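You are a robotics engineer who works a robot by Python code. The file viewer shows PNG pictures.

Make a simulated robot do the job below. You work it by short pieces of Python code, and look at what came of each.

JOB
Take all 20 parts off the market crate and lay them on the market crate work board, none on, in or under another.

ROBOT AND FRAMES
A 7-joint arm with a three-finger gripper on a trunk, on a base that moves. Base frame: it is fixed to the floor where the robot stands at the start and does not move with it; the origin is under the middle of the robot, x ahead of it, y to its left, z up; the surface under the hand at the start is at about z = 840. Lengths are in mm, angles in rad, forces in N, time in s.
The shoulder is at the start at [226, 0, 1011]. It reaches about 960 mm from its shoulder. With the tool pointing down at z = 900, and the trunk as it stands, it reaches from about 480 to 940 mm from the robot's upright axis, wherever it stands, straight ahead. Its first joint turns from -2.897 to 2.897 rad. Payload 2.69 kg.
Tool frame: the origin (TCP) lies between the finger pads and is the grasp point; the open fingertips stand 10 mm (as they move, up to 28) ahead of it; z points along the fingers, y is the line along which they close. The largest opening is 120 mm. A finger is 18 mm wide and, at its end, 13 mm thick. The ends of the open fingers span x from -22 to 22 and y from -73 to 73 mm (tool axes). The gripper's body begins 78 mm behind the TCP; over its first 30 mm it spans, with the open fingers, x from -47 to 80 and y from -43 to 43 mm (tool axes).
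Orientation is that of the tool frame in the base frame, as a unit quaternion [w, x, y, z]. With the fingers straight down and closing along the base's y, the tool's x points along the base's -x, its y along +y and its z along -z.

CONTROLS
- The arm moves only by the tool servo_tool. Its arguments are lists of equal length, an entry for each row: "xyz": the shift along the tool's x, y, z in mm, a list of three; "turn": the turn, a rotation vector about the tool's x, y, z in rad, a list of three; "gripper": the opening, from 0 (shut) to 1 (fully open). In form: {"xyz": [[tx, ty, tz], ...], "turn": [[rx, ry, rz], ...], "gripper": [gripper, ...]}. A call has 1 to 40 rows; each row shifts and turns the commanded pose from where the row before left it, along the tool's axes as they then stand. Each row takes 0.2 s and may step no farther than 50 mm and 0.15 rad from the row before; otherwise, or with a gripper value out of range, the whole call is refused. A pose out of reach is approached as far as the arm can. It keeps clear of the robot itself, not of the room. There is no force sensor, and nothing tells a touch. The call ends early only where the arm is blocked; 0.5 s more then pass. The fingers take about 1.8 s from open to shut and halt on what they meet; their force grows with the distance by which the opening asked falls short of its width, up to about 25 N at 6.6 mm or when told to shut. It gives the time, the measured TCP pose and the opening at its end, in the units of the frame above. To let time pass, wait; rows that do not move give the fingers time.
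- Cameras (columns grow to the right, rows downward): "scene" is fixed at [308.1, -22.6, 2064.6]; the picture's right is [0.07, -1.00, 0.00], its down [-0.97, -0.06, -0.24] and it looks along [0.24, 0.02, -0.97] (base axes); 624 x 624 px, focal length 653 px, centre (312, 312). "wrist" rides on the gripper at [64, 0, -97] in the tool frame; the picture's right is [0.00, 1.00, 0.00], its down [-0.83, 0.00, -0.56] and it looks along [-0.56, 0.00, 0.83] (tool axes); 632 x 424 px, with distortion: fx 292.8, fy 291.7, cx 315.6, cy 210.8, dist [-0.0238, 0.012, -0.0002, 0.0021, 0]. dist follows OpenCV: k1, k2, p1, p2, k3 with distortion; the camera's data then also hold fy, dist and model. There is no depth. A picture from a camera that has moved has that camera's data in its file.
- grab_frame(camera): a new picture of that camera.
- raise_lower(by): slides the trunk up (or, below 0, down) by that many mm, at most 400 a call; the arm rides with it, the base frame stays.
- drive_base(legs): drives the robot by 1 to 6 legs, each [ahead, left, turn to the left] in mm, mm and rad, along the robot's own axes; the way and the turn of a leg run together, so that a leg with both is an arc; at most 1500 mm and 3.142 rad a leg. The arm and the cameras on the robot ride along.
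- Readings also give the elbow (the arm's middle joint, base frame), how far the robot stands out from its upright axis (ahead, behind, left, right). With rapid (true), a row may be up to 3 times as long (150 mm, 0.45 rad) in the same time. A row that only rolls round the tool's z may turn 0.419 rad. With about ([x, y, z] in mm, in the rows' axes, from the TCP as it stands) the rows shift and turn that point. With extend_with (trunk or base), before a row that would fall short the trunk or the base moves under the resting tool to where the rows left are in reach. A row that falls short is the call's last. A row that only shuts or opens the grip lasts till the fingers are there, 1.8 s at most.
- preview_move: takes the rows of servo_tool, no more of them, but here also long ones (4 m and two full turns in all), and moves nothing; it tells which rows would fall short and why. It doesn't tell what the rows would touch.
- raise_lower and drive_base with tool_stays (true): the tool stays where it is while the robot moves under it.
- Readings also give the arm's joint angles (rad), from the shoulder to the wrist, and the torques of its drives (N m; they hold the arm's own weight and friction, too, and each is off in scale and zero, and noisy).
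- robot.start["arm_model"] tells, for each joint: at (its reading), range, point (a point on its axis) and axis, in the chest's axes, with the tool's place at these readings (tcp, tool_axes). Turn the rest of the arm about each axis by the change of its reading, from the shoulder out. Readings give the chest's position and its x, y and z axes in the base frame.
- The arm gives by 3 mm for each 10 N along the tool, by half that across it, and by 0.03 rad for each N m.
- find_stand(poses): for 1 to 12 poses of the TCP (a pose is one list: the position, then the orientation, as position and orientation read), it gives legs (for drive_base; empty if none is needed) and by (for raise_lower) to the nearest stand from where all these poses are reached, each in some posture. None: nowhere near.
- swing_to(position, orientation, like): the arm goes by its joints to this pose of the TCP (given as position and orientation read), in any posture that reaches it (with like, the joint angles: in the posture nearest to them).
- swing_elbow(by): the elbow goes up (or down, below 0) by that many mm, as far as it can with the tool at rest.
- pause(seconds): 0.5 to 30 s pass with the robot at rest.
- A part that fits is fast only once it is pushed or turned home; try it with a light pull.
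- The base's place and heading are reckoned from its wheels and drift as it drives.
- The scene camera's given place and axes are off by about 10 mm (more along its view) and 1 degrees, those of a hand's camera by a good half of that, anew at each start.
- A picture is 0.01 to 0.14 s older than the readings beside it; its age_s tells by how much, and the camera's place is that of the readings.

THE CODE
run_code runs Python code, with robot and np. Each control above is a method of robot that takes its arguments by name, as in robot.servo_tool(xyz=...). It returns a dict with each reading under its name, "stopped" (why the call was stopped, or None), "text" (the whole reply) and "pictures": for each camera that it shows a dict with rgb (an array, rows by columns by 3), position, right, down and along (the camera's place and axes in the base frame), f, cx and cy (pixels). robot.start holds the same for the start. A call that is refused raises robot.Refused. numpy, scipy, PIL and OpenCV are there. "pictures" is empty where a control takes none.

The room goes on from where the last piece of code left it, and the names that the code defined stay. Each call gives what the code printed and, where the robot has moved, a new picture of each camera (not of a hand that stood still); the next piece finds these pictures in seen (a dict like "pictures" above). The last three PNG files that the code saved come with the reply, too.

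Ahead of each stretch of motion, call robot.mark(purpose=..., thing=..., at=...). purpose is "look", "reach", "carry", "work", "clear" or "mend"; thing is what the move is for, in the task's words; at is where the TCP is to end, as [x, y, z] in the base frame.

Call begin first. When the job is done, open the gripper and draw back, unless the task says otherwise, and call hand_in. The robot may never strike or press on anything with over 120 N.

Request:
begin()

```text
The code runs in /workdir/runs/start0.
t: 0.0
position: [528.7, 119.7, 1171.8]
orientation: [-0.001, 0.001, 1.0, 0.0]
opening: 120.3
joint angles: [0.792, 2.161, -0.86, 1.763, -0.77, 2.011, -1.758]
joint torques: [-0.47, 10.63, 6.63, -4.25, -0.03, -0.09, 0.04]
elbow: [442.8, -185.7, 1233.6]
trunk travel left (down, up): [-588.0, 25.0]
robot x, y, heading: [5.3, -1.1, 0.001]
stands out: [576.0, 306.0, 306.0, 306.0]
chest position: [126.3, 1.1, 1010.9]
chest axes: [[1.0, 0.0, 0.0], [0.0, 1.0, 0.0], [0.0, 0.0, 1.0]]
at 0 s; pictures: scene, wrist
```

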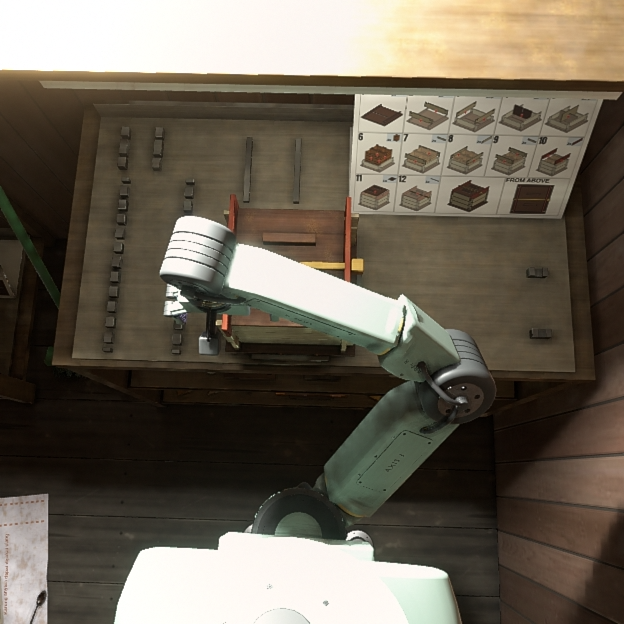

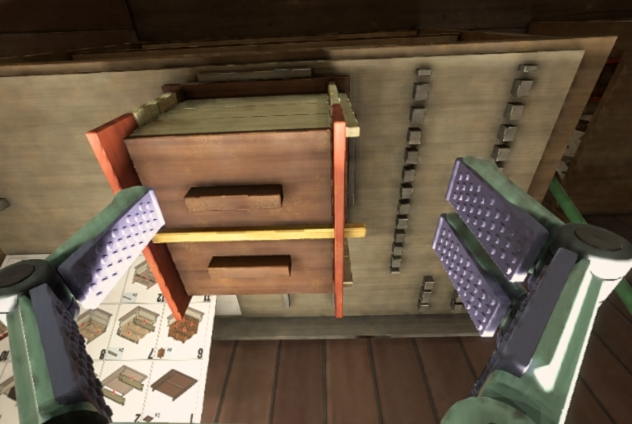

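```python
from PIL import Image
import cv2, os
print(os.getcwd())
print(robot.start.keys())
print(robot.start['text'])
print(robot.start['arm_model'])
for k,v in robot.start['pictures'].items():
    print(k,{a:b for a,b in v.items() if a!='rgb'})
sc=robot.start['pictures']['scene']['rgb']; wr=robot.start['pictures']['wrist']['rgb']
def crop(img,x0,y0,x1,y1,s,name):
    im=Image.fromarray(img[y0:y1,x0:x1]).resize((int((x1-x0)*s),int((y1-y0)*s)),Image.LANCZOS); im.save(name)
crop(sc,340,85,610,225,5,'a.png')
crop(sc,60,90,400,390,3.5,'b.png')
crop(wr,50,20,450,340,3,'c.png')
```

```text
/workdir/runs/start0
dict_keys(['stopped', 'text', 't', 'position', 'orientation', 'opening', 'joint angles', 'joint torques', 'elbow', 'trunk travel left (down, up)', 'robot x, y, heading', 'stands out', 'chest position', 'chest axes', 'pictures', 'arm_model'])
t: 0.0
position: [528.7, 119.7, 1171.8]
orientation: [-0.001, 0.001, 1.0, 0.0]
opening: 120.3
joint angles: [0.792, 2.161, -0.86, 1.763, -0.77, 2.011, -1.758]
joint torques: [-0.47, 10.63, 6.63, -4.25, -0.03, -0.09, 0.04]
elbow: [442.8, -185.7, 1233.6]
trunk travel left (down, up): [-588.0, 25.0]
robot x, y, heading: [5.3, -1.1, 0.001]
stands out: [576.0, 306.0, 306.0, 306.0]
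chest position: [126.3, 1.1, 1010.9]
chest axes: [[1.0, 0.0, 0.0], [0.0, 1.0, 0.0], [0.0, 0.0, 1.0]]
{'at': [0.7929, 2.16002, -0.8608, 1.76348, -0.77021, 2.00992, -1.7579], 'range': [[-2.86234, 2.86234], [-1.15192, 2.16421], [-2.56563, 2.56563], [0.03491, 2.56563], [-2.86234, 2.86234], [-2.00713, 2.00713], [-3.00197, 3.00197]], 'point': [[100.0, 0.0, 100.0], [100.0, 0.0, 0.0], [163.0, -64.0, 60.0], [320.1, -185.4, 219.2], [361.7, -98.1, 291.1], [403.1, 119.5, 395.3], [403.1, 119.5, 325.3]], 'axis': [[0.0, 0.0, -1.0], [-0.7125, -0.7017, 0.0], [0.5834, -0.5923, 0.5557], [-0.7601, -0.1572, 0.6304], [0.1691, 0.889, 0.4256], [-0.9824, 0.1866, 0.0005], [-0.0004, 0.0005, -1.0]], 'slides': [False, False, False, False, False, False, False], 'tcp': [403.0, 119.6, 159.9], 'tool_axes': [[-1.0, 0.0007, 0.0004], [0.0007, 1.0, 0.0005], [-0.0004, 0.0005, -1.0]]}
scene {'position': array([ 308.1,  -22.6, 2064.6]), 'right': array([ 0.0667, -0.9978,  0.    ]), 'down': array([-0.9686, -0.0647, -0.2401]), 'along': array([ 0.2396,  0.016 , -0.9707]), 'f': 653.2, 'cx': 312.0, 'cy': 312.0, 'age_s': 0.113}
wrist {'position': array([ 463.7,  120.4, 1268.3]), 'right': array([-3.9e-03,  1.0e+00, -3.0e-04]), 'down': array([0.8323, 0.0034, 0.5544]), 'along': array([ 0.5544,  0.002 , -0.8323]), 'f': 292.8, 'cx': 315.6, 'cy': 210.8, 'fy': 291.7, 'dist': array([-0.0238,  0.012 , -0.0002,  0.0021,  0.    ]), 'model': 'radial', 'age_s': 0.113}
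at 0 s; pictures: a.png, b.png, c.png
```

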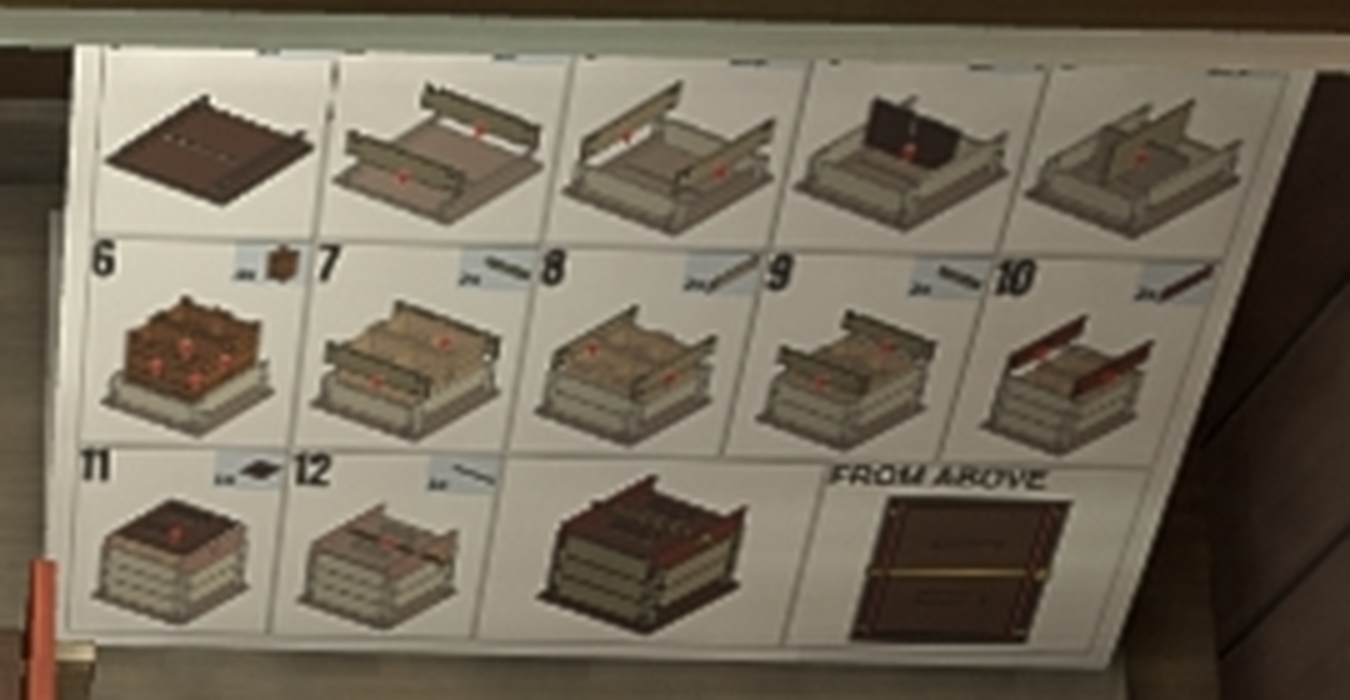

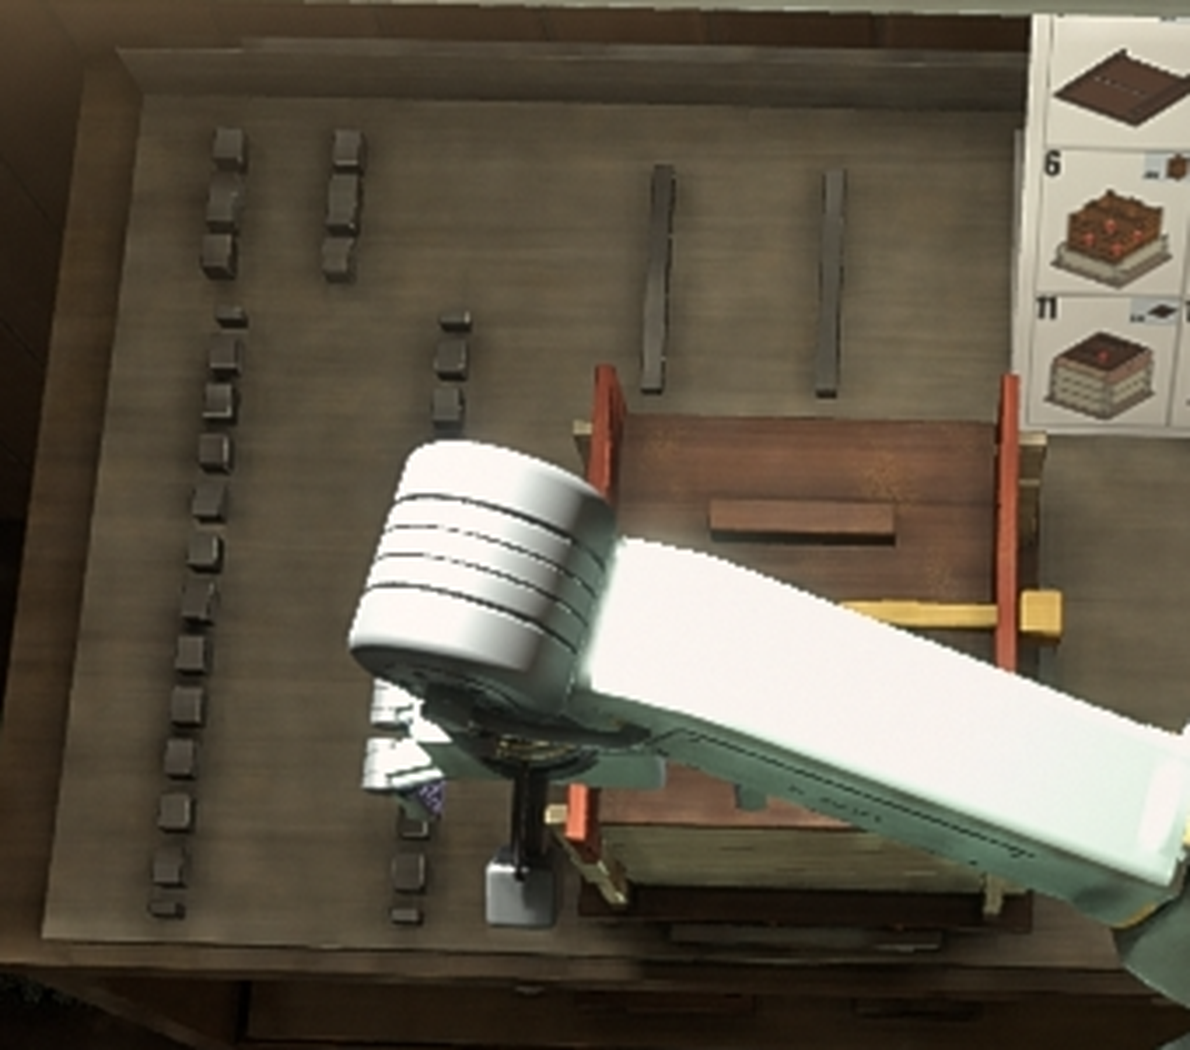

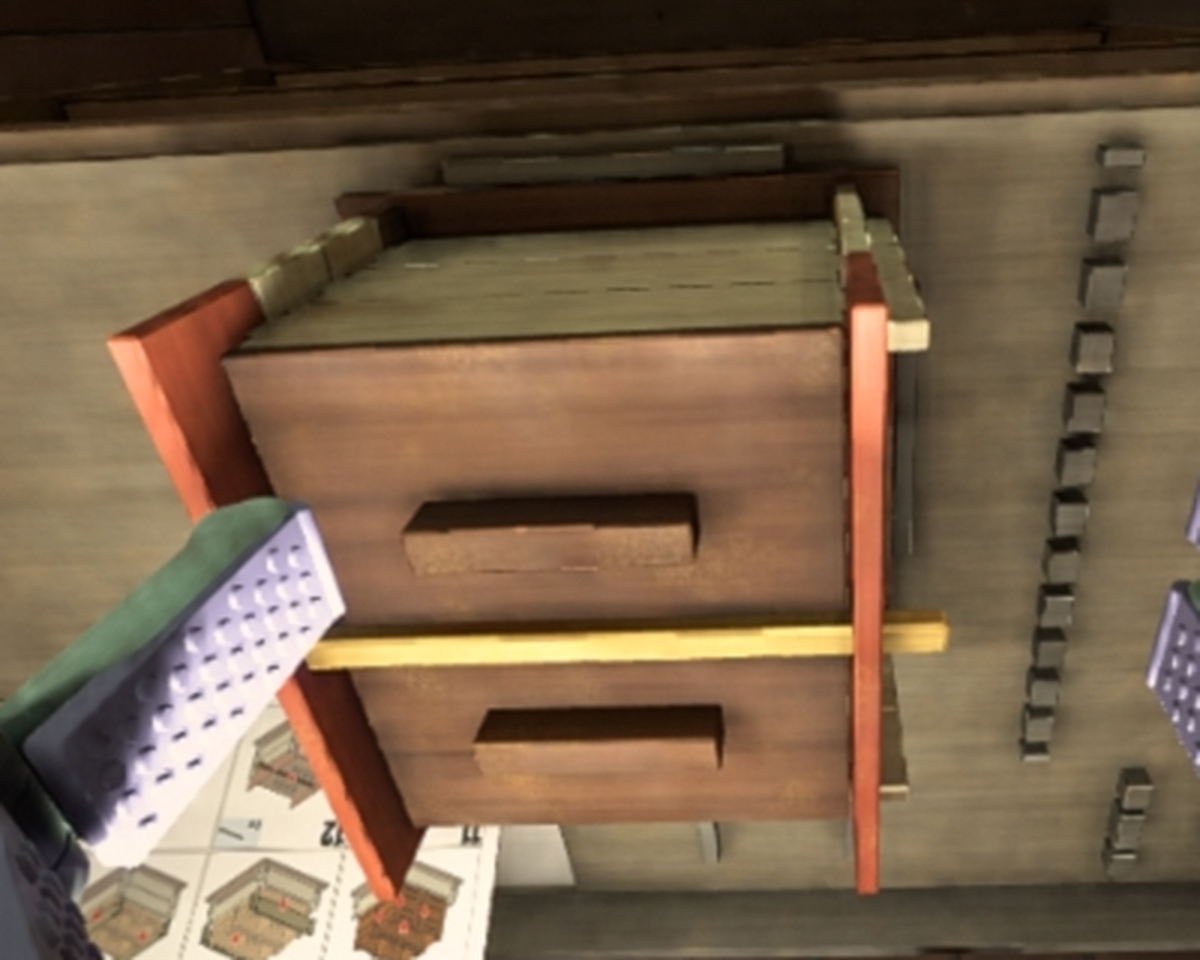

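```python
from scipy.spatial.transform import Rotation as Rot
from scipy.optimize import least_squares
np.set_printoptions(precision=1,suppress=True,linewidth=150)
def ray(cam,u,v):
    if 'dist' in cam:
        K=np.array([[cam['f'],0,cam['cx']],[0,cam['fy'],cam['cy']],[0,0,1]])
        p=cv2.undistortPoints(np.array([[[u,v]]],float),K,np.array(cam['dist']))[0,0]
    else:
        p=[(u-cam['cx'])/cam['f'],(v-cam['cy'])/cam['f']]
    d=p[0]*np.array(cam['right'])+p[1]*np.array(cam['down'])+np.array(cam['along'])
    return np.array(cam['position'],float),d/np.linalg.norm(d)
def onz(cam,u,v,z,ax=2):
    o,d=ray(cam,u,v); return o+d*(z-o[ax])/d[ax]
def proj(cam,P):
    P=np.atleast_2d(np.array(P,float))-cam['position']
    x=P@cam['right']/(P@cam['along']); y=P@cam['down']/(P@cam['along'])
    if 'dist' in cam:
        k1,k2,p1,p2,k3=cam['dist']; r2=x*x+y*y; c=1+k1*r2+k2*r2*r2
        x,y=x*c+2*p1*x*y+p2*(r2+2*x*x), y*c+p1*(r2+2*y*y)+2*p2*x*y
    return np.stack([x*cam['f']+cam['cx'],y*cam.get('fy',cam['f'])+cam['cy']],1)
def tri(obs):
    A=np.zeros((3,3));b=np.zeros(3)
    for cam,u,v in obs:
        o,d=ray(cam,u,v);M=np.eye(3)-np.outer(d,d);A+=M;b+=M@o
    P=np.linalg.solve(A,b)
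    return P,[np.linalg.norm(proj(c,P)[0]-[u,v]) for c,u,v in obs]
def avg(camname,n=6):
    ims=[];
    for i in range(n):
        r=robot.grab_frame(camera=camname); c=r['pictures'][camname]; ims.append(c['rgb'].astype(float))
    c=dict(c); c['rgb']=np.clip(np.mean(ims,0),0,255).astype(np.uint8); return c
S0=avg('scene'); W0=avg('wrist')
from PIL import ImageDraw
def zoom(cam,x0,y0,x1,y1,s,name,gam=0.7,step=20,pts=None,segs=None):
    img=cam['rgb'] if isinstance(cam,dict) else cam
    a=(255*(img[y0:y1,x0:x1]/255.)**gam).astype(np.uint8)
    im=Image.fromarray(a).resize((int((x1-x0)*s),int((y1-y0)*s)),Image.BICUBIC)
    d=ImageDraw.Draw(im)
    for u in range((x0//step+1)*step,x1,step):
        X=(u-x0+.5)*s; d.line([X,0,X,8],fill=(0,255,255)); d.text((X+2,8),str(u),fill=(0,255,255))
    for v in range((y0//step+1)*step,y1,step):
        Y=(v-y0+.5)*s; d.line([0,Y,8,Y],fill=(0,255,255)); d.text((10,Y-5),str(v),fill=(0,255,255))
    f=lambda p:((p[0]-x0+.5)*s,(p[1]-y0+.5)*s)
    if pts is not None:
        for p in proj(cam,pts):
            X,Y=f(p); d.ellipse([X-3,Y-3,X+3,Y+3],outline=(255,0,255))
    if segs is not None:
        for a_,b_ in segs:
            q=proj(cam,np.linspace(a_,b_,8)); d.line([f(p) for p in q],fill=(0,255,0))
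    im.save(name)
zoom(S0,0,0,624,624,2,'a.png',0.6,50)
zoom(S0,345,90,480,220,9,'b.png',0.8)
zoom(S0,465,90,605,220,9,'c.png',0.8)
for n,uv in dict(nl=(72,358),fl=(101,117),nr=(576,372),r=(566,218),rack1=(107,350),rack2=(176,352),rack1f=(126,180),rack2f=(190,182),dv1=(126,132),dv2=(159,132),rail1=(250,138),rail1n=(246,202),rail2=(298,138),cr1=(538,272),cr2=(541,334)).items():
    print(n,onz(S0,*uv,840))
```

```text
nl [490.2 446.2 840. ]
fl [999.  464.5 840. ]
nr [ 527.2 -507.6  840. ]
r [ 837.8 -497.   840. ]
rack1 [510.  382.1 840. ]
rack2 [514.9 250.5 840. ]
rack1f [861.  393.3 840. ]
rack2f [865.3 263.  840. ]
dv1 [968.1 407.9 840. ]
dv2 [972.7 339.6 840. ]
rail1 [971.6 150.2 840. ]
rail1n [829.4 145.5 840. ]
rail2 [978.2  51.2 840. ]
cr1 [ 720.6 -439.3  840. ]
cr2 [ 596.3 -443.   840. ]
at 0 s; pictures: a.png, b.png, c.png
```

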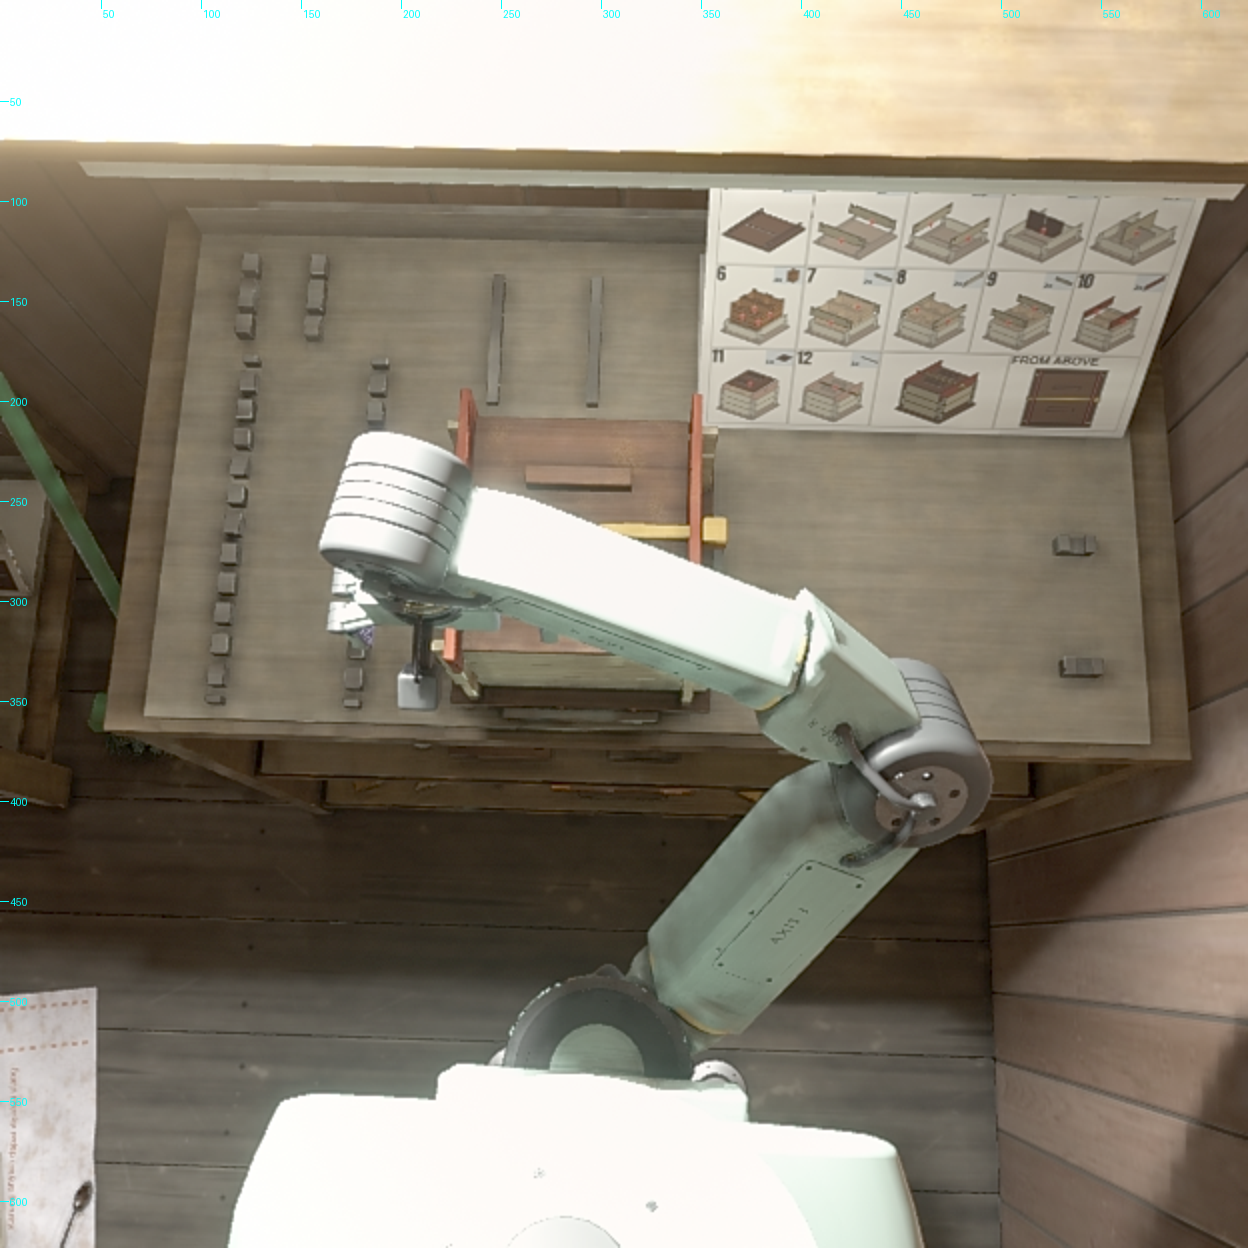

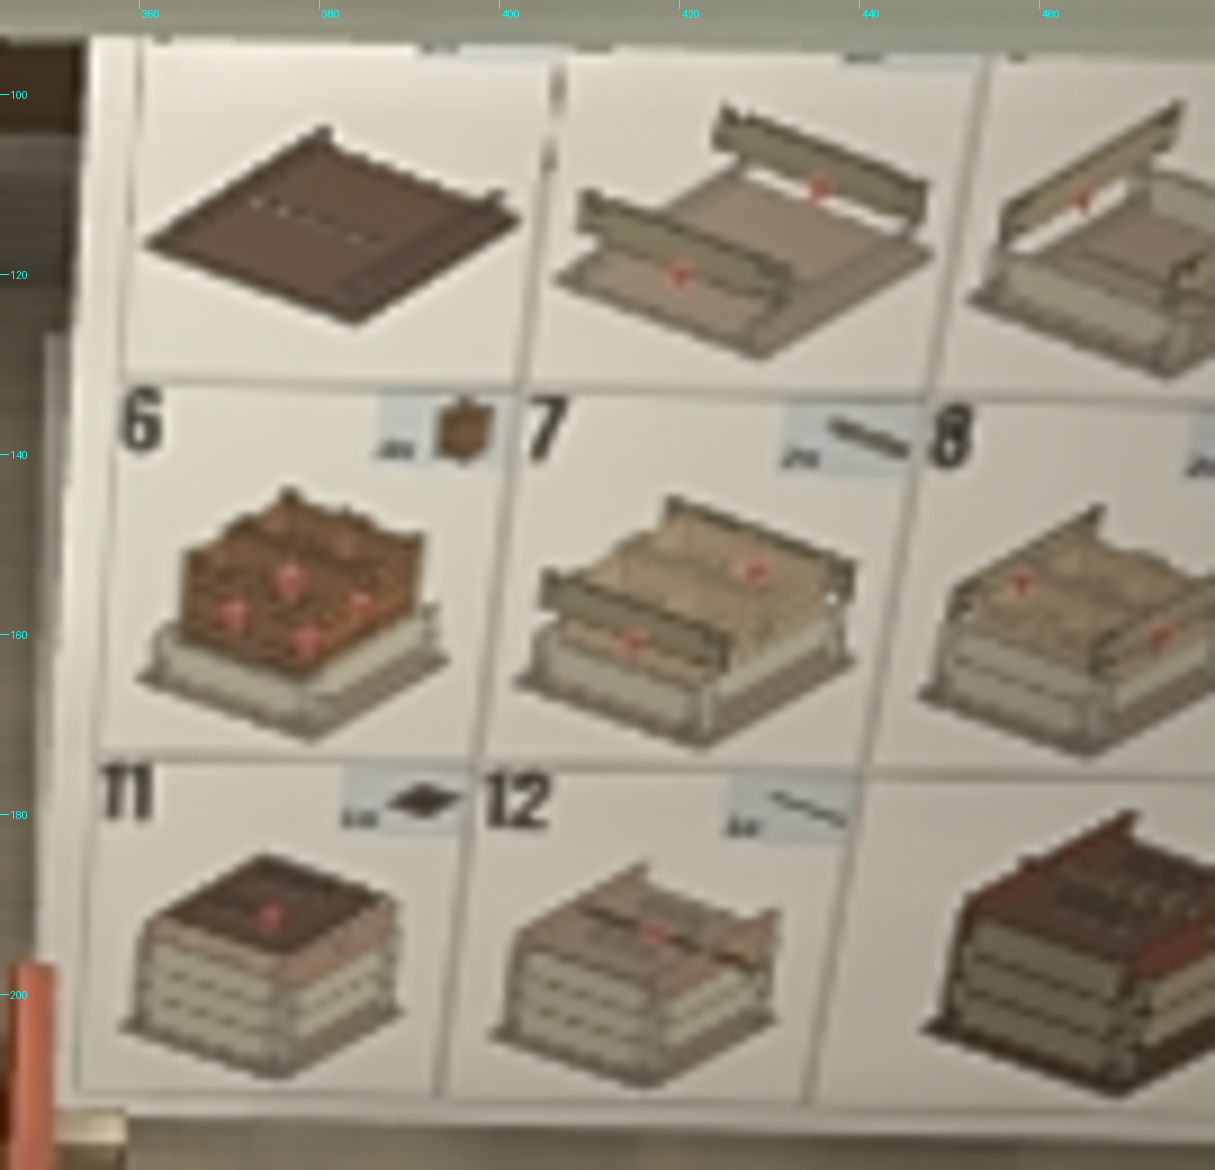

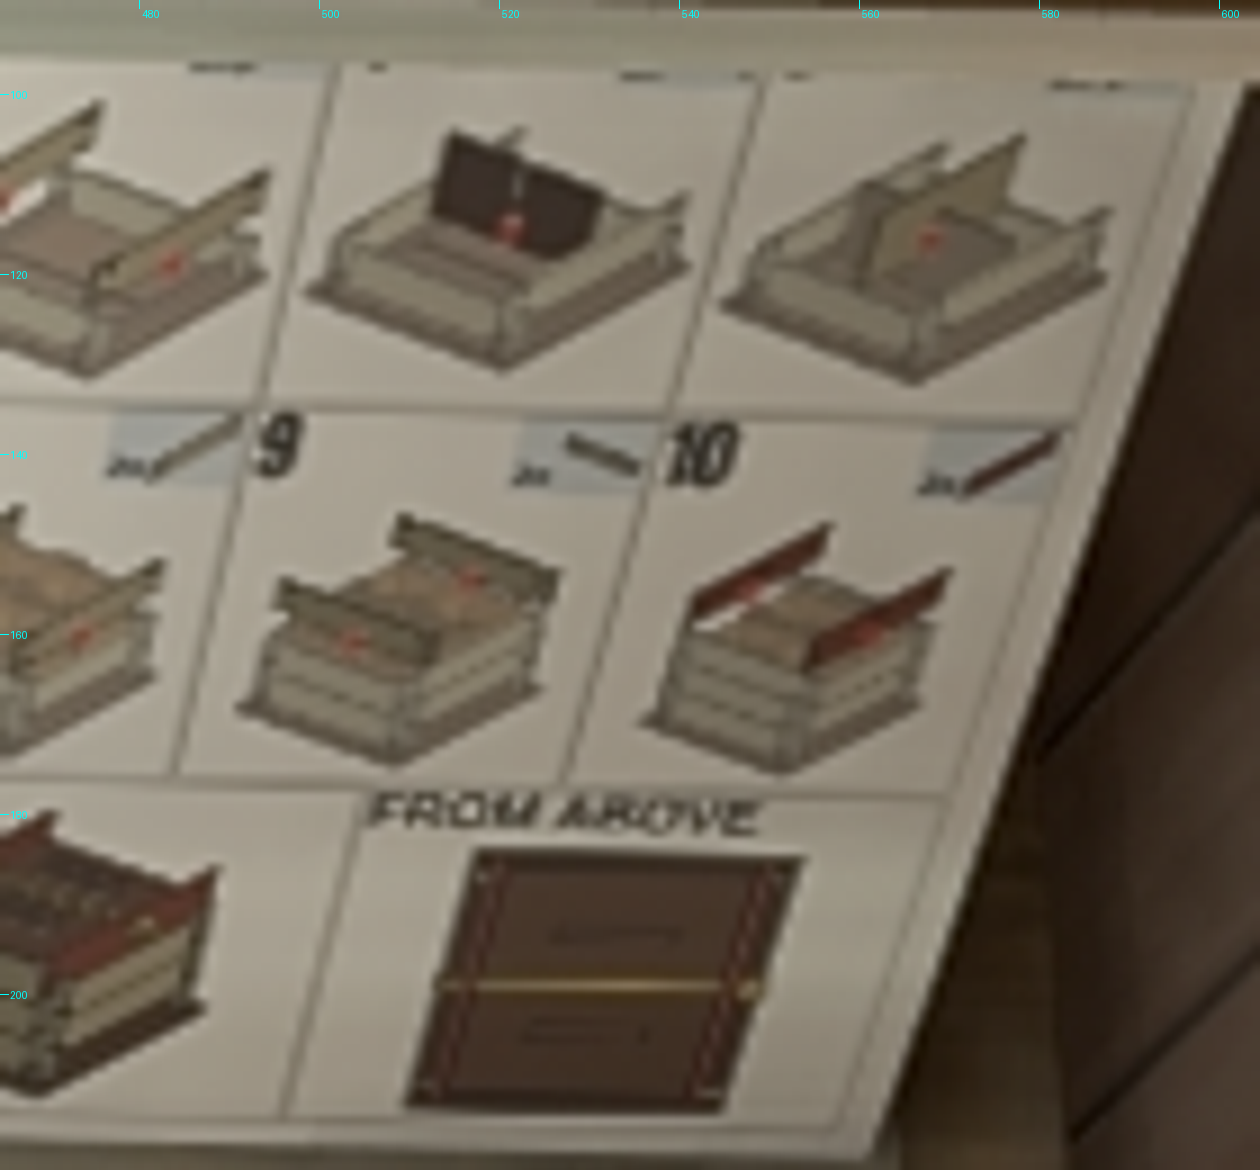

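```python
zoom(W0,70,50,250,340,4.2,'a.png',0.7,10)
zoom(W0,240,50,440,340,4.2,'b.png',0.7,10)
zoom(S0,205,185,375,375,6.5,'c.png',0.7,10)
```

```text
at 0 s; pictures: a.png, b.png, c.png
```

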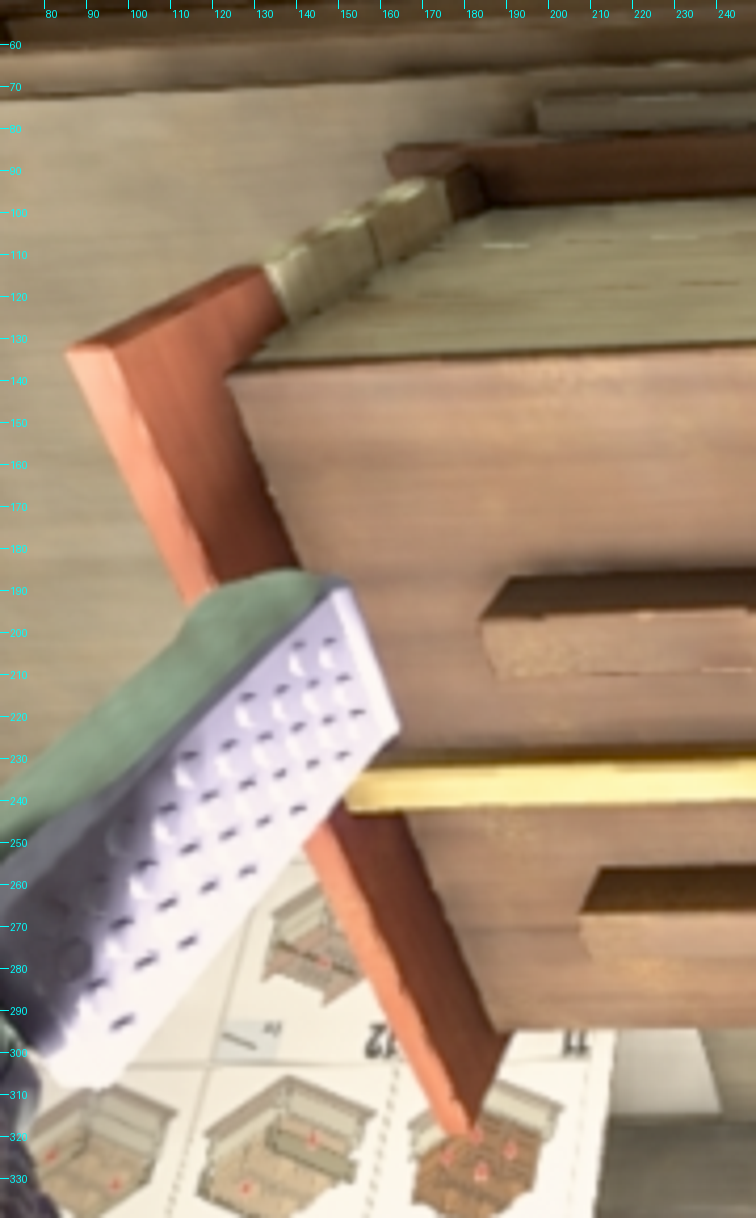

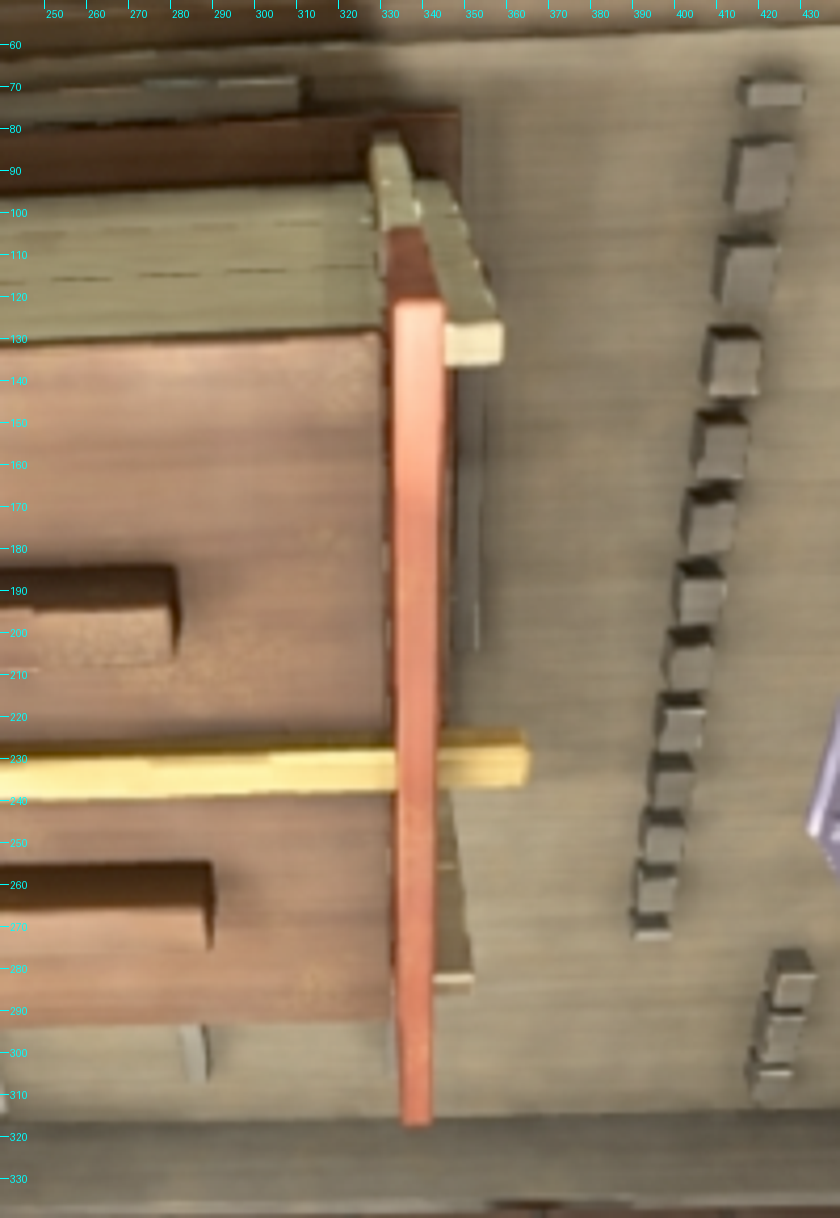

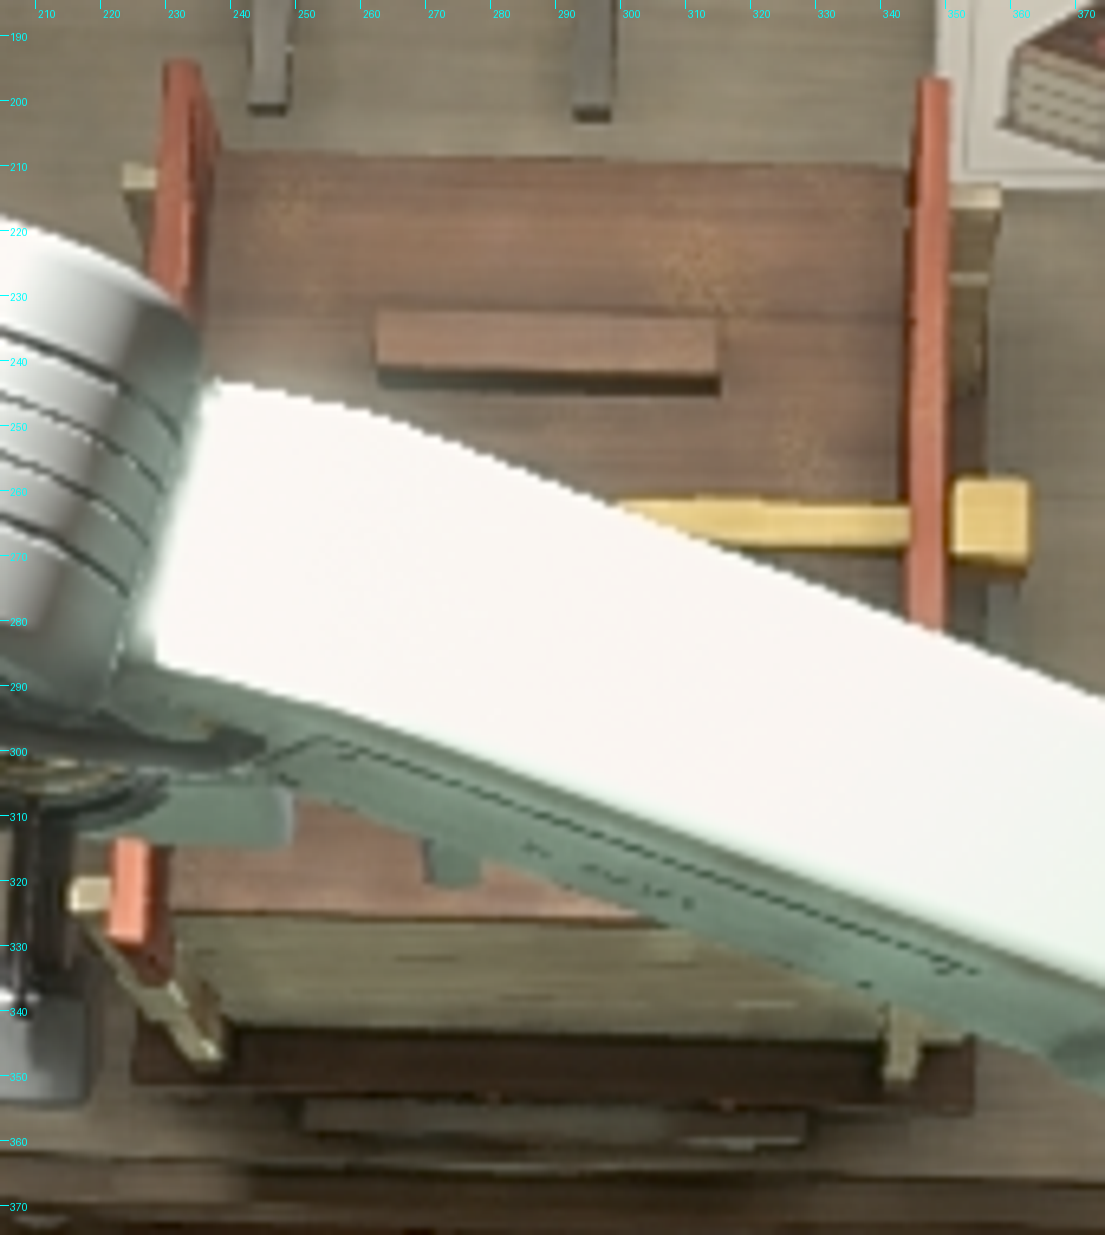

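```python
zoom(W0,370,40,630,330,4.2,'a.png',0.7,10)
zoom(S0,60,95,220,375,4.5,'b.png',0.6,10)
zoom(S0,490,200,610,390,6.5,'c.png',0.6,10)
```

```text
at 0 s; pictures: a.png, b.png, c.png
```

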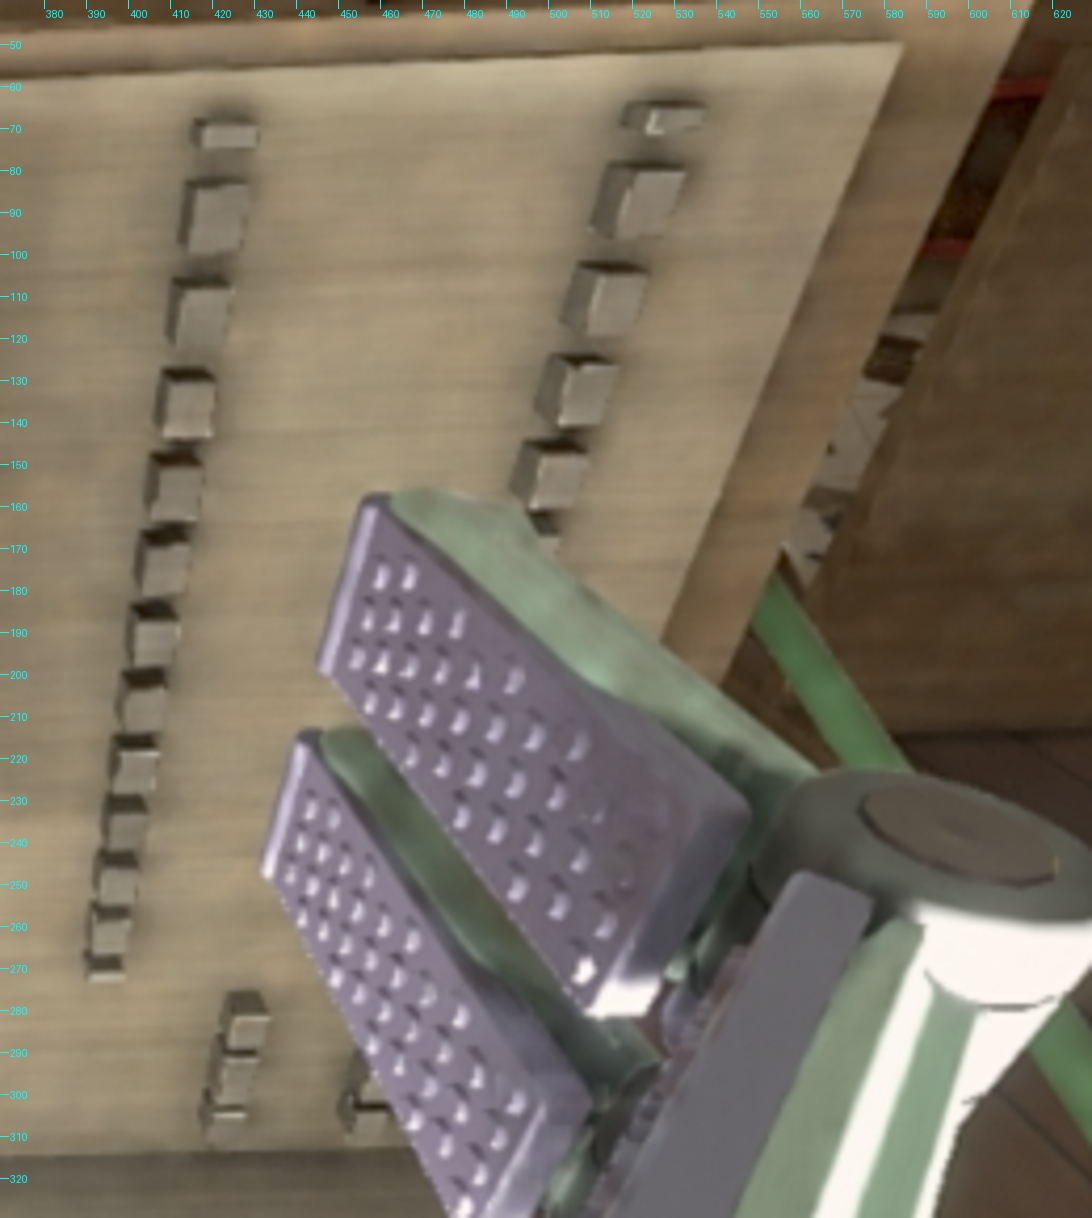

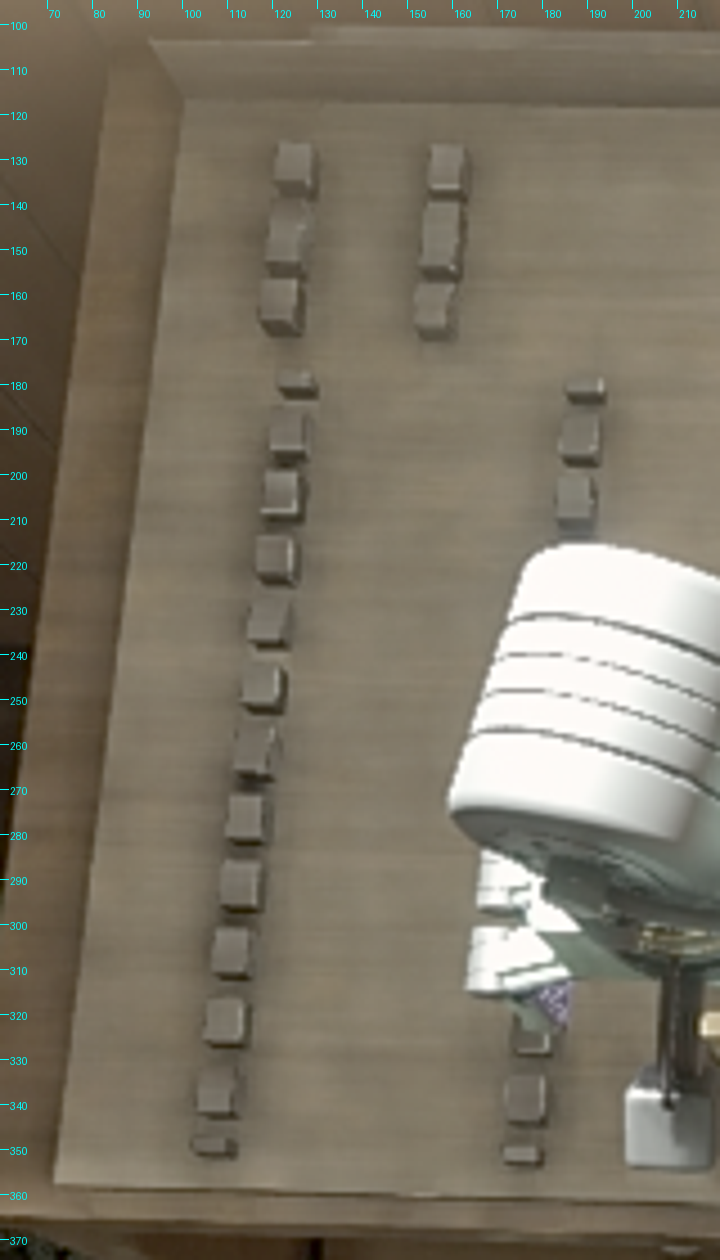

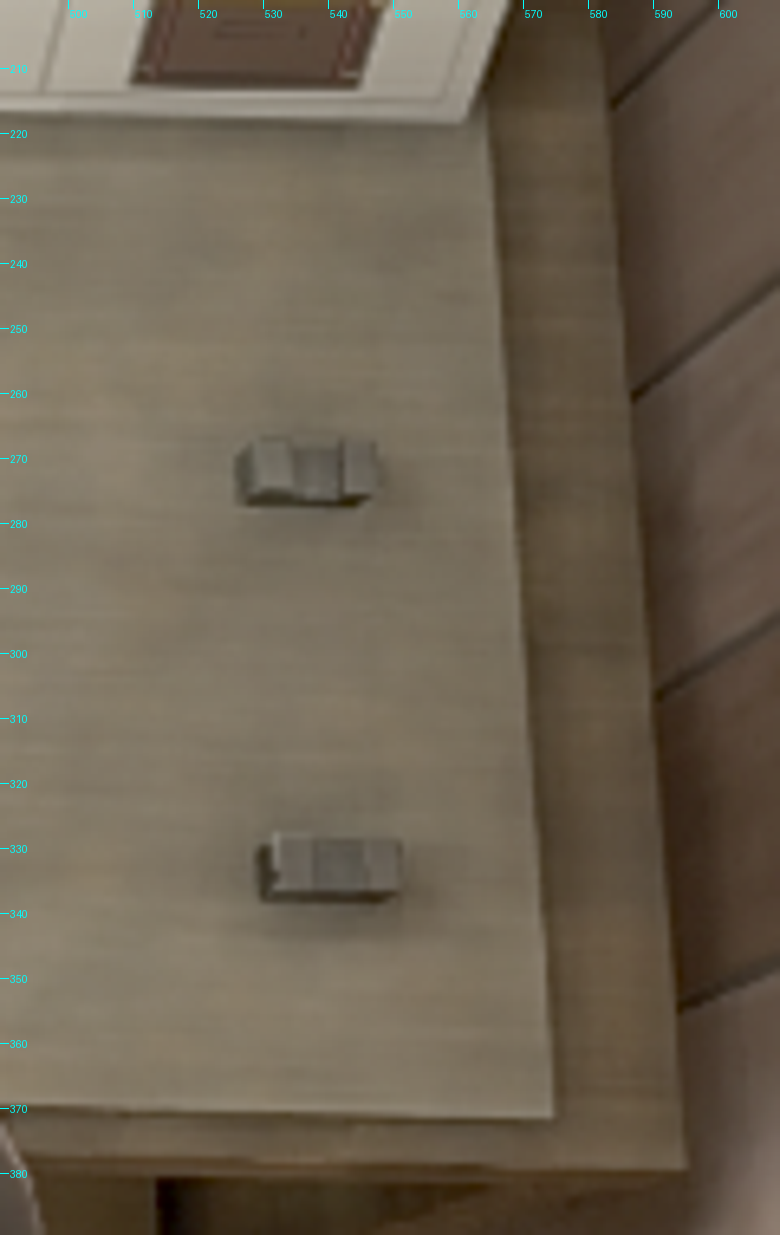

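```python
C0=dict(board_nl=((71.5,357.5),(584,49.7)),redL_n=((223.7,329.3),(339.3,121)),redL_f=((232.2,194),(338.7,317)),redR_f=((348.3,196.5),(180,320)),
base_nl=((225,351),(348.7,75)),base_nr=((354.3,355.5),(161.5,84.5)),h_l=((262.3,241),(290.3,264.5)),h_r=((315,242.3),(207.5,266.7)),
r2n=((175.5,351),(424,71.5)),r1n=((106.5,349),(529.5,67.5)),r2f=((189.5,180.3),(394.7,271.5)),s9nl=((215.3,322),(359,131.5)),s9fl=((223.3,212),(352,282.5)),
rail2f=((297.8,138),(286.5,306.5)),dv2n=((155.5,162.5),(428.5,285)))
for k,(a,b) in C0.items():
    P,e=tri([(S0,*a),(W0,*b)]); print(k,P,np.array(e))
```

```text
board_nl [489.5 433.4 878.9] [2.3 4.1]
redL_n [ 520.6  133.4 1066. ] [2.9 6.6]
redL_f [ 750.   143.9 1057.3] [2.4 3.5]
redR_f [ 766.8  -48.4 1047.3] [3.8 5.3]
base_nl [554.9 183.8 661. ] [0.3 0.3]
base_nr [534.3 -88.  846.8] [2.5 3.8]
h_l [ 677.2   89.6 1045. ] [3.5 5.5]
h_r [ 683.9    1.3 1040.6] [3.3 5.1]
r2n [505.8 232.5 932.3] [2.8 5. ]
r1n [506.1 364.4 899.3] [2.3 4. ]
r2f [842.3 256.8 895.7] [2.9 3.2]
s9nl [ 526.2  145.7 1078.3] [2.3 5.4]
s9fl [ 731.   161.4 1022.6] [2.3 3.2]
rail2f [961.4  55.8 875.3] [3.3 3.2]
dv2n [873.2 324.3 899.7] [2.  2.2]
at 0 s; pictures: none, as the robot has not moved
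```

```python
R0=np.diag([-1.,1,-1])
def RR(yaw=0,pitch=0,roll=0):
    # yaw about base z (deg); pitch about tool y, roll about tool x
    return Rot.from_euler('z',yaw,degrees=True).as_matrix()@R0@Rot.from_euler('YX',[pitch,roll],degrees=True).as_matrix()
def q2R(q): return Rot.from_quat([q[1],q[2],q[3],q[0]]).as_matrix()
def R2q(R):
    q=Rot.from_matrix(R).as_quat(); return [q[3],q[0],q[1],q[2]]
class ST: pass
st=ST(); st.p=np.array(robot.start['position'],float); st.R=R0.copy(); st.g=1.0; st.last=robot.start; st.log=[]
def rows_from(poses,p=None,R=None):
    p=st.p if p is None else p; R=st.R if R is None else R
    xyz=[];turn=[]
    for P,Q in poses:
        xyz.append((R.T@(np.array(P)-p)).tolist()); turn.append(Rot.from_matrix(R.T@Q).as_rotvec().tolist()); p=np.array(P,float);R=Q
    return xyz,turn
def prev(poses):
    x,t=rows_from(poses); r=robot.preview_move(xyz=x,turn=t,gripper=[st.g]*len(x)); return r['text']
print(prev([([645,-90,1100],RR(-90)),([645,-90,1030],RR(-90)),([645,-340,1030],RR(-90)),([790,-340,880],RR(-90))]))
print(prev([([645,50,1100],RR(-90)),([750,80,1100],RR(-90)),([900,100,900],RR(-90))]))
print(prev([([645,50,1100],RR(-90)),([700,320,1050],RR(-90)),([850,320,900],RR(-90)),([940,370,930],RR(-90))]))
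print(prev([([645,50,1100],RR(-90)),([540,50,1000],RR(-90)),([540,50,900],RR(-90)),([525,320,900],RR(-90))]))
print(RR(0,-30)[:,2],RR(0,30)[:,2])
```

```text
every row is in reach
every row is in reach
would fall short: row 4 (row 4: the arm is stretched; short by 97.0 mm and 0.0 rad; no clear posture reaches the last pose from here; it does with the base 200.0 mm ahead and 0.0 to the left; with extend_with the robot looks for a place from which the rows are in reach)
every row is in reach
[ 0.5  0.  -0.9] [-0.5  0.  -0.9]
at 0 s; pictures: scene, wrist
```

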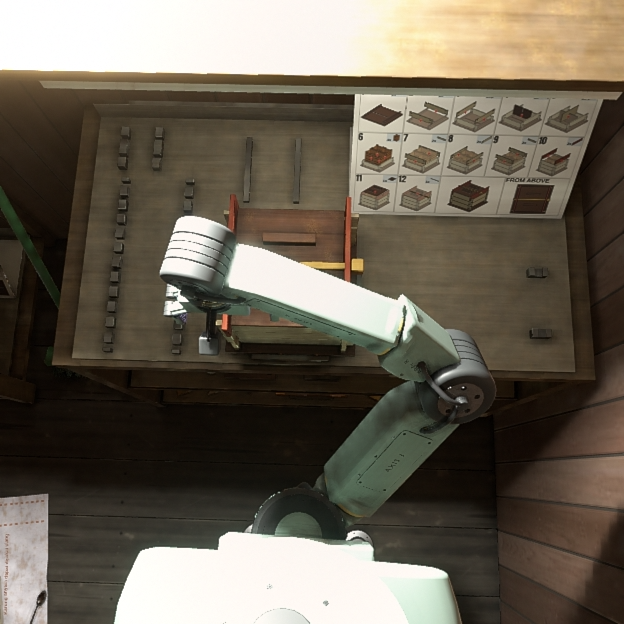

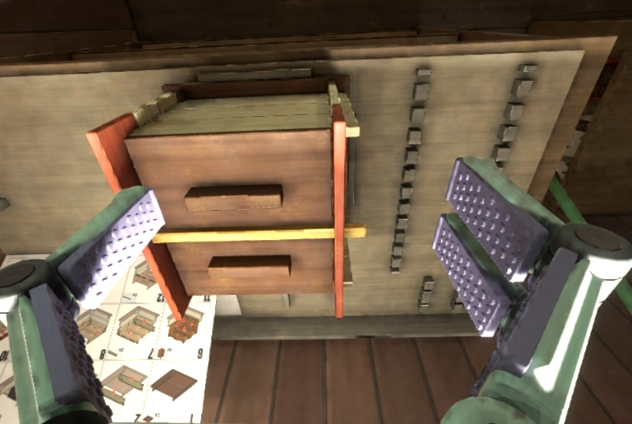

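```python
from scipy.ndimage import uniform_filter1d
def plan(wps,v=32,w=0.125,blend=25,vend=None):
    """wps: list of (pos,R[,blend[,speed]]); returns poses per row along a rounded path"""
    P=[st.p]+[np.array(a[0],float) for a in wps]; Q=[st.R]+[a[1] for a in wps]
    B=[0]+[(a[2] if len(a)>2 else blend) for a in wps]; V=[v]+[(a[3] if len(a)>3 else v) for a in wps]
    def lerp(A,Bp,t): return (A[0]+(Bp[0]-A[0])*t, A[1]@Rot.from_rotvec(Rot.from_matrix(A[1].T@Bp[1]).as_rotvec()*t).as_matrix())
    N=list(zip(P,Q)); L=[max(np.linalg.norm(P[i+1]-P[i]),1e-6) for i in range(len(P)-1)]
    dense=[N[0]]; sp=[V[1]]
    cur=N[0]
    for i in range(1,len(N)):
        if i<len(N)-1 and B[i]>0:
            ta=min(B[i]/L[i-1],0.5); tb=min(B[i]/L[i],0.5)
            A=lerp(N[i],N[i-1],ta); C=lerp(N[i],N[i+1],tb)
            for t in np.linspace(0,1,41)[1:]: dense.append(lerp(cur,A,t)); sp.append(V[i])
            for t in np.linspace(0,1,21)[1:]: dense.append(lerp(lerp(A,N[i],t),lerp(N[i],C,t),t)); sp.append(V[i]*(1-t)+V[i+1]*t)
            cur=C
        else:
            for t in np.linspace(0,1,41)[1:]: dense.append(lerp(cur,N[i],t)); sp.append(V[i])
            cur=N[i]
    dt=[max(np.linalg.norm(b[0]-a[0])/s,Rot.from_matrix(a[1].T@b[1]).magnitude()/w,1e-9) for a,b,s in zip(dense[:-1],dense[1:],sp[1:])]
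    T=np.r_[0,np.cumsum(dt)]; n=int(np.ceil(T[-1]+1.2))
    wt=np.ones(n)
    if n>=3: wt[0]=0.55; wt[-1]=0.35
    if n>=5: wt[-2]=0.9
    ts=np.cumsum(wt)/wt.sum()*T[-1]; out=[]
    for t in ts:
        k=min(np.searchsorted(T,t),len(T)-1); k=max(k,1); out.append(lerp(dense[k-1],dense[k],np.clip((t-T[k-1])/(T[k]-T[k-1]),0,1)))
    out[-1]=N[-1]
    return out
def report(r):
    Rm=q2R(r['orientation']); e=Rot.from_matrix(Rm@st.R.T).as_rotvec()
    print('t',r['t'],'pos',np.array(r['position']),'err',np.array(r['position'])-st.p,'rot err mrad',e*1000,'open',r['opening'],'stopped',r['stopped'])
    print('  q',r['joint angles'],'elbow',r['elbow'],'trunk',r['trunk travel left (down, up)'],'base',r['robot x, y, heading'],'tq',r['joint torques'])
def run(poses,grips,quiet=False,**kw):
    r=None
    for i in range(0,len(poses),40):
        ps=poses[i:i+40]; x,t=rows_from(ps)
        r=robot.servo_tool(xyz=x,turn=t,gripper=[float(np.clip(g,0,1)) for g in grips[i:i+40]],**kw)
        st.p=np.array(ps[-1][0],float); st.R=ps[-1][1]; st.g=grips[i:i+40][-1]; st.last=r; st.log.append((st.p.copy(),st.R.copy(),{k:v for k,v in r.items() if k!='pictures'}))
        if r['stopped']:
            print(r['text']); st.p=np.array(r['position'],float); st.R=q2R(r['orientation']); raise RuntimeError('stopped: %s'%r['stopped'])
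    if not quiet: report(r)
    return r
def go(wps,g=None,gfrom=0.0,quiet=False,**kw):
    ps=plan(wps,**kw); n=len(ps); g=st.g if g is None else g
    return run(ps,[g if i>=gfrom*n else st.g for i in range(n)],quiet)
def grip(g,n=1,quiet=False): return run([(st.p,st.R)]*n,[g]*n,quiet)
V={}
def snap(name,n=3,cam='wrist'):
    c=avg(cam,n); c['tp']=np.array(st.last['position'],float); c['tR']=q2R(st.last['orientation']); c['cp']=st.p.copy(); c['cR']=st.R.copy(); V[name]=c; return c
W0['tp']=np.array(robot.start['position'],float); W0['tR']=q2R(robot.start['orientation']); W0['cp']=st.p.copy(); W0['cR']=st.R.copy(); V['w0']=W0
tgt=[625,40,1180]
print(prev([(tgt,RR(-12,-40))]))
robot.mark(purpose='look',thing='headroom under the shelf over the work board',at=tgt)
r=go([(tgt,RR(-12,-40))])
print(r['text'])
snap('w1'); zoom(V['w1'],0,0,632,424,2,'a.png',0.7,50)
```

```text
every row is in reach
t 2.0 pos [ 626.1   40.6 1177.9] err [ 1.1  0.6 -2.1] rot err mrad [0.6 0.5 2.9] open 120.3 stopped None
  q [1.059, 2.096, -0.756, 2.046, -1.41, 1.838, -1.782] elbow [392.0, -250.0, 1212.0] trunk [-588.0, 25.0] base [5.3, -1.1, 0.001] tq [-0.22, 9.64, 6.66, -4.69, -1.12, -0.32, 0.01]
t: 2.0
position: [626.1, 40.6, 1177.9]
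orientation: [0.34, 0.097, 0.935, -0.035]
opening: 120.3
joint angles: [1.059, 2.096, -0.756, 2.046, -1.41, 1.838, -1.782]
joint torques: [-0.22, 9.64, 6.66, -4.69, -1.12, -0.32, 0.01]
elbow: [392.0, -250.0, 1212.0]
joints allow a turn about the tool's z of: [4.712, -1.222]
trunk travel left (down, up): [-588.0, 25.0]
robot x, y, heading: [5.3, -1.1, 0.001]
stands out: [664.0, 306.0, 306.0, 313.0]
chest position: [126.3, 1.1, 1010.9]
chest axes: [[1.0, 0.0, -0.0001], [0.0, 1.0, 0.0], [0.0001, 0.0, 1.0]]
at 2 s; pictures: scene, wrist, a.png
```

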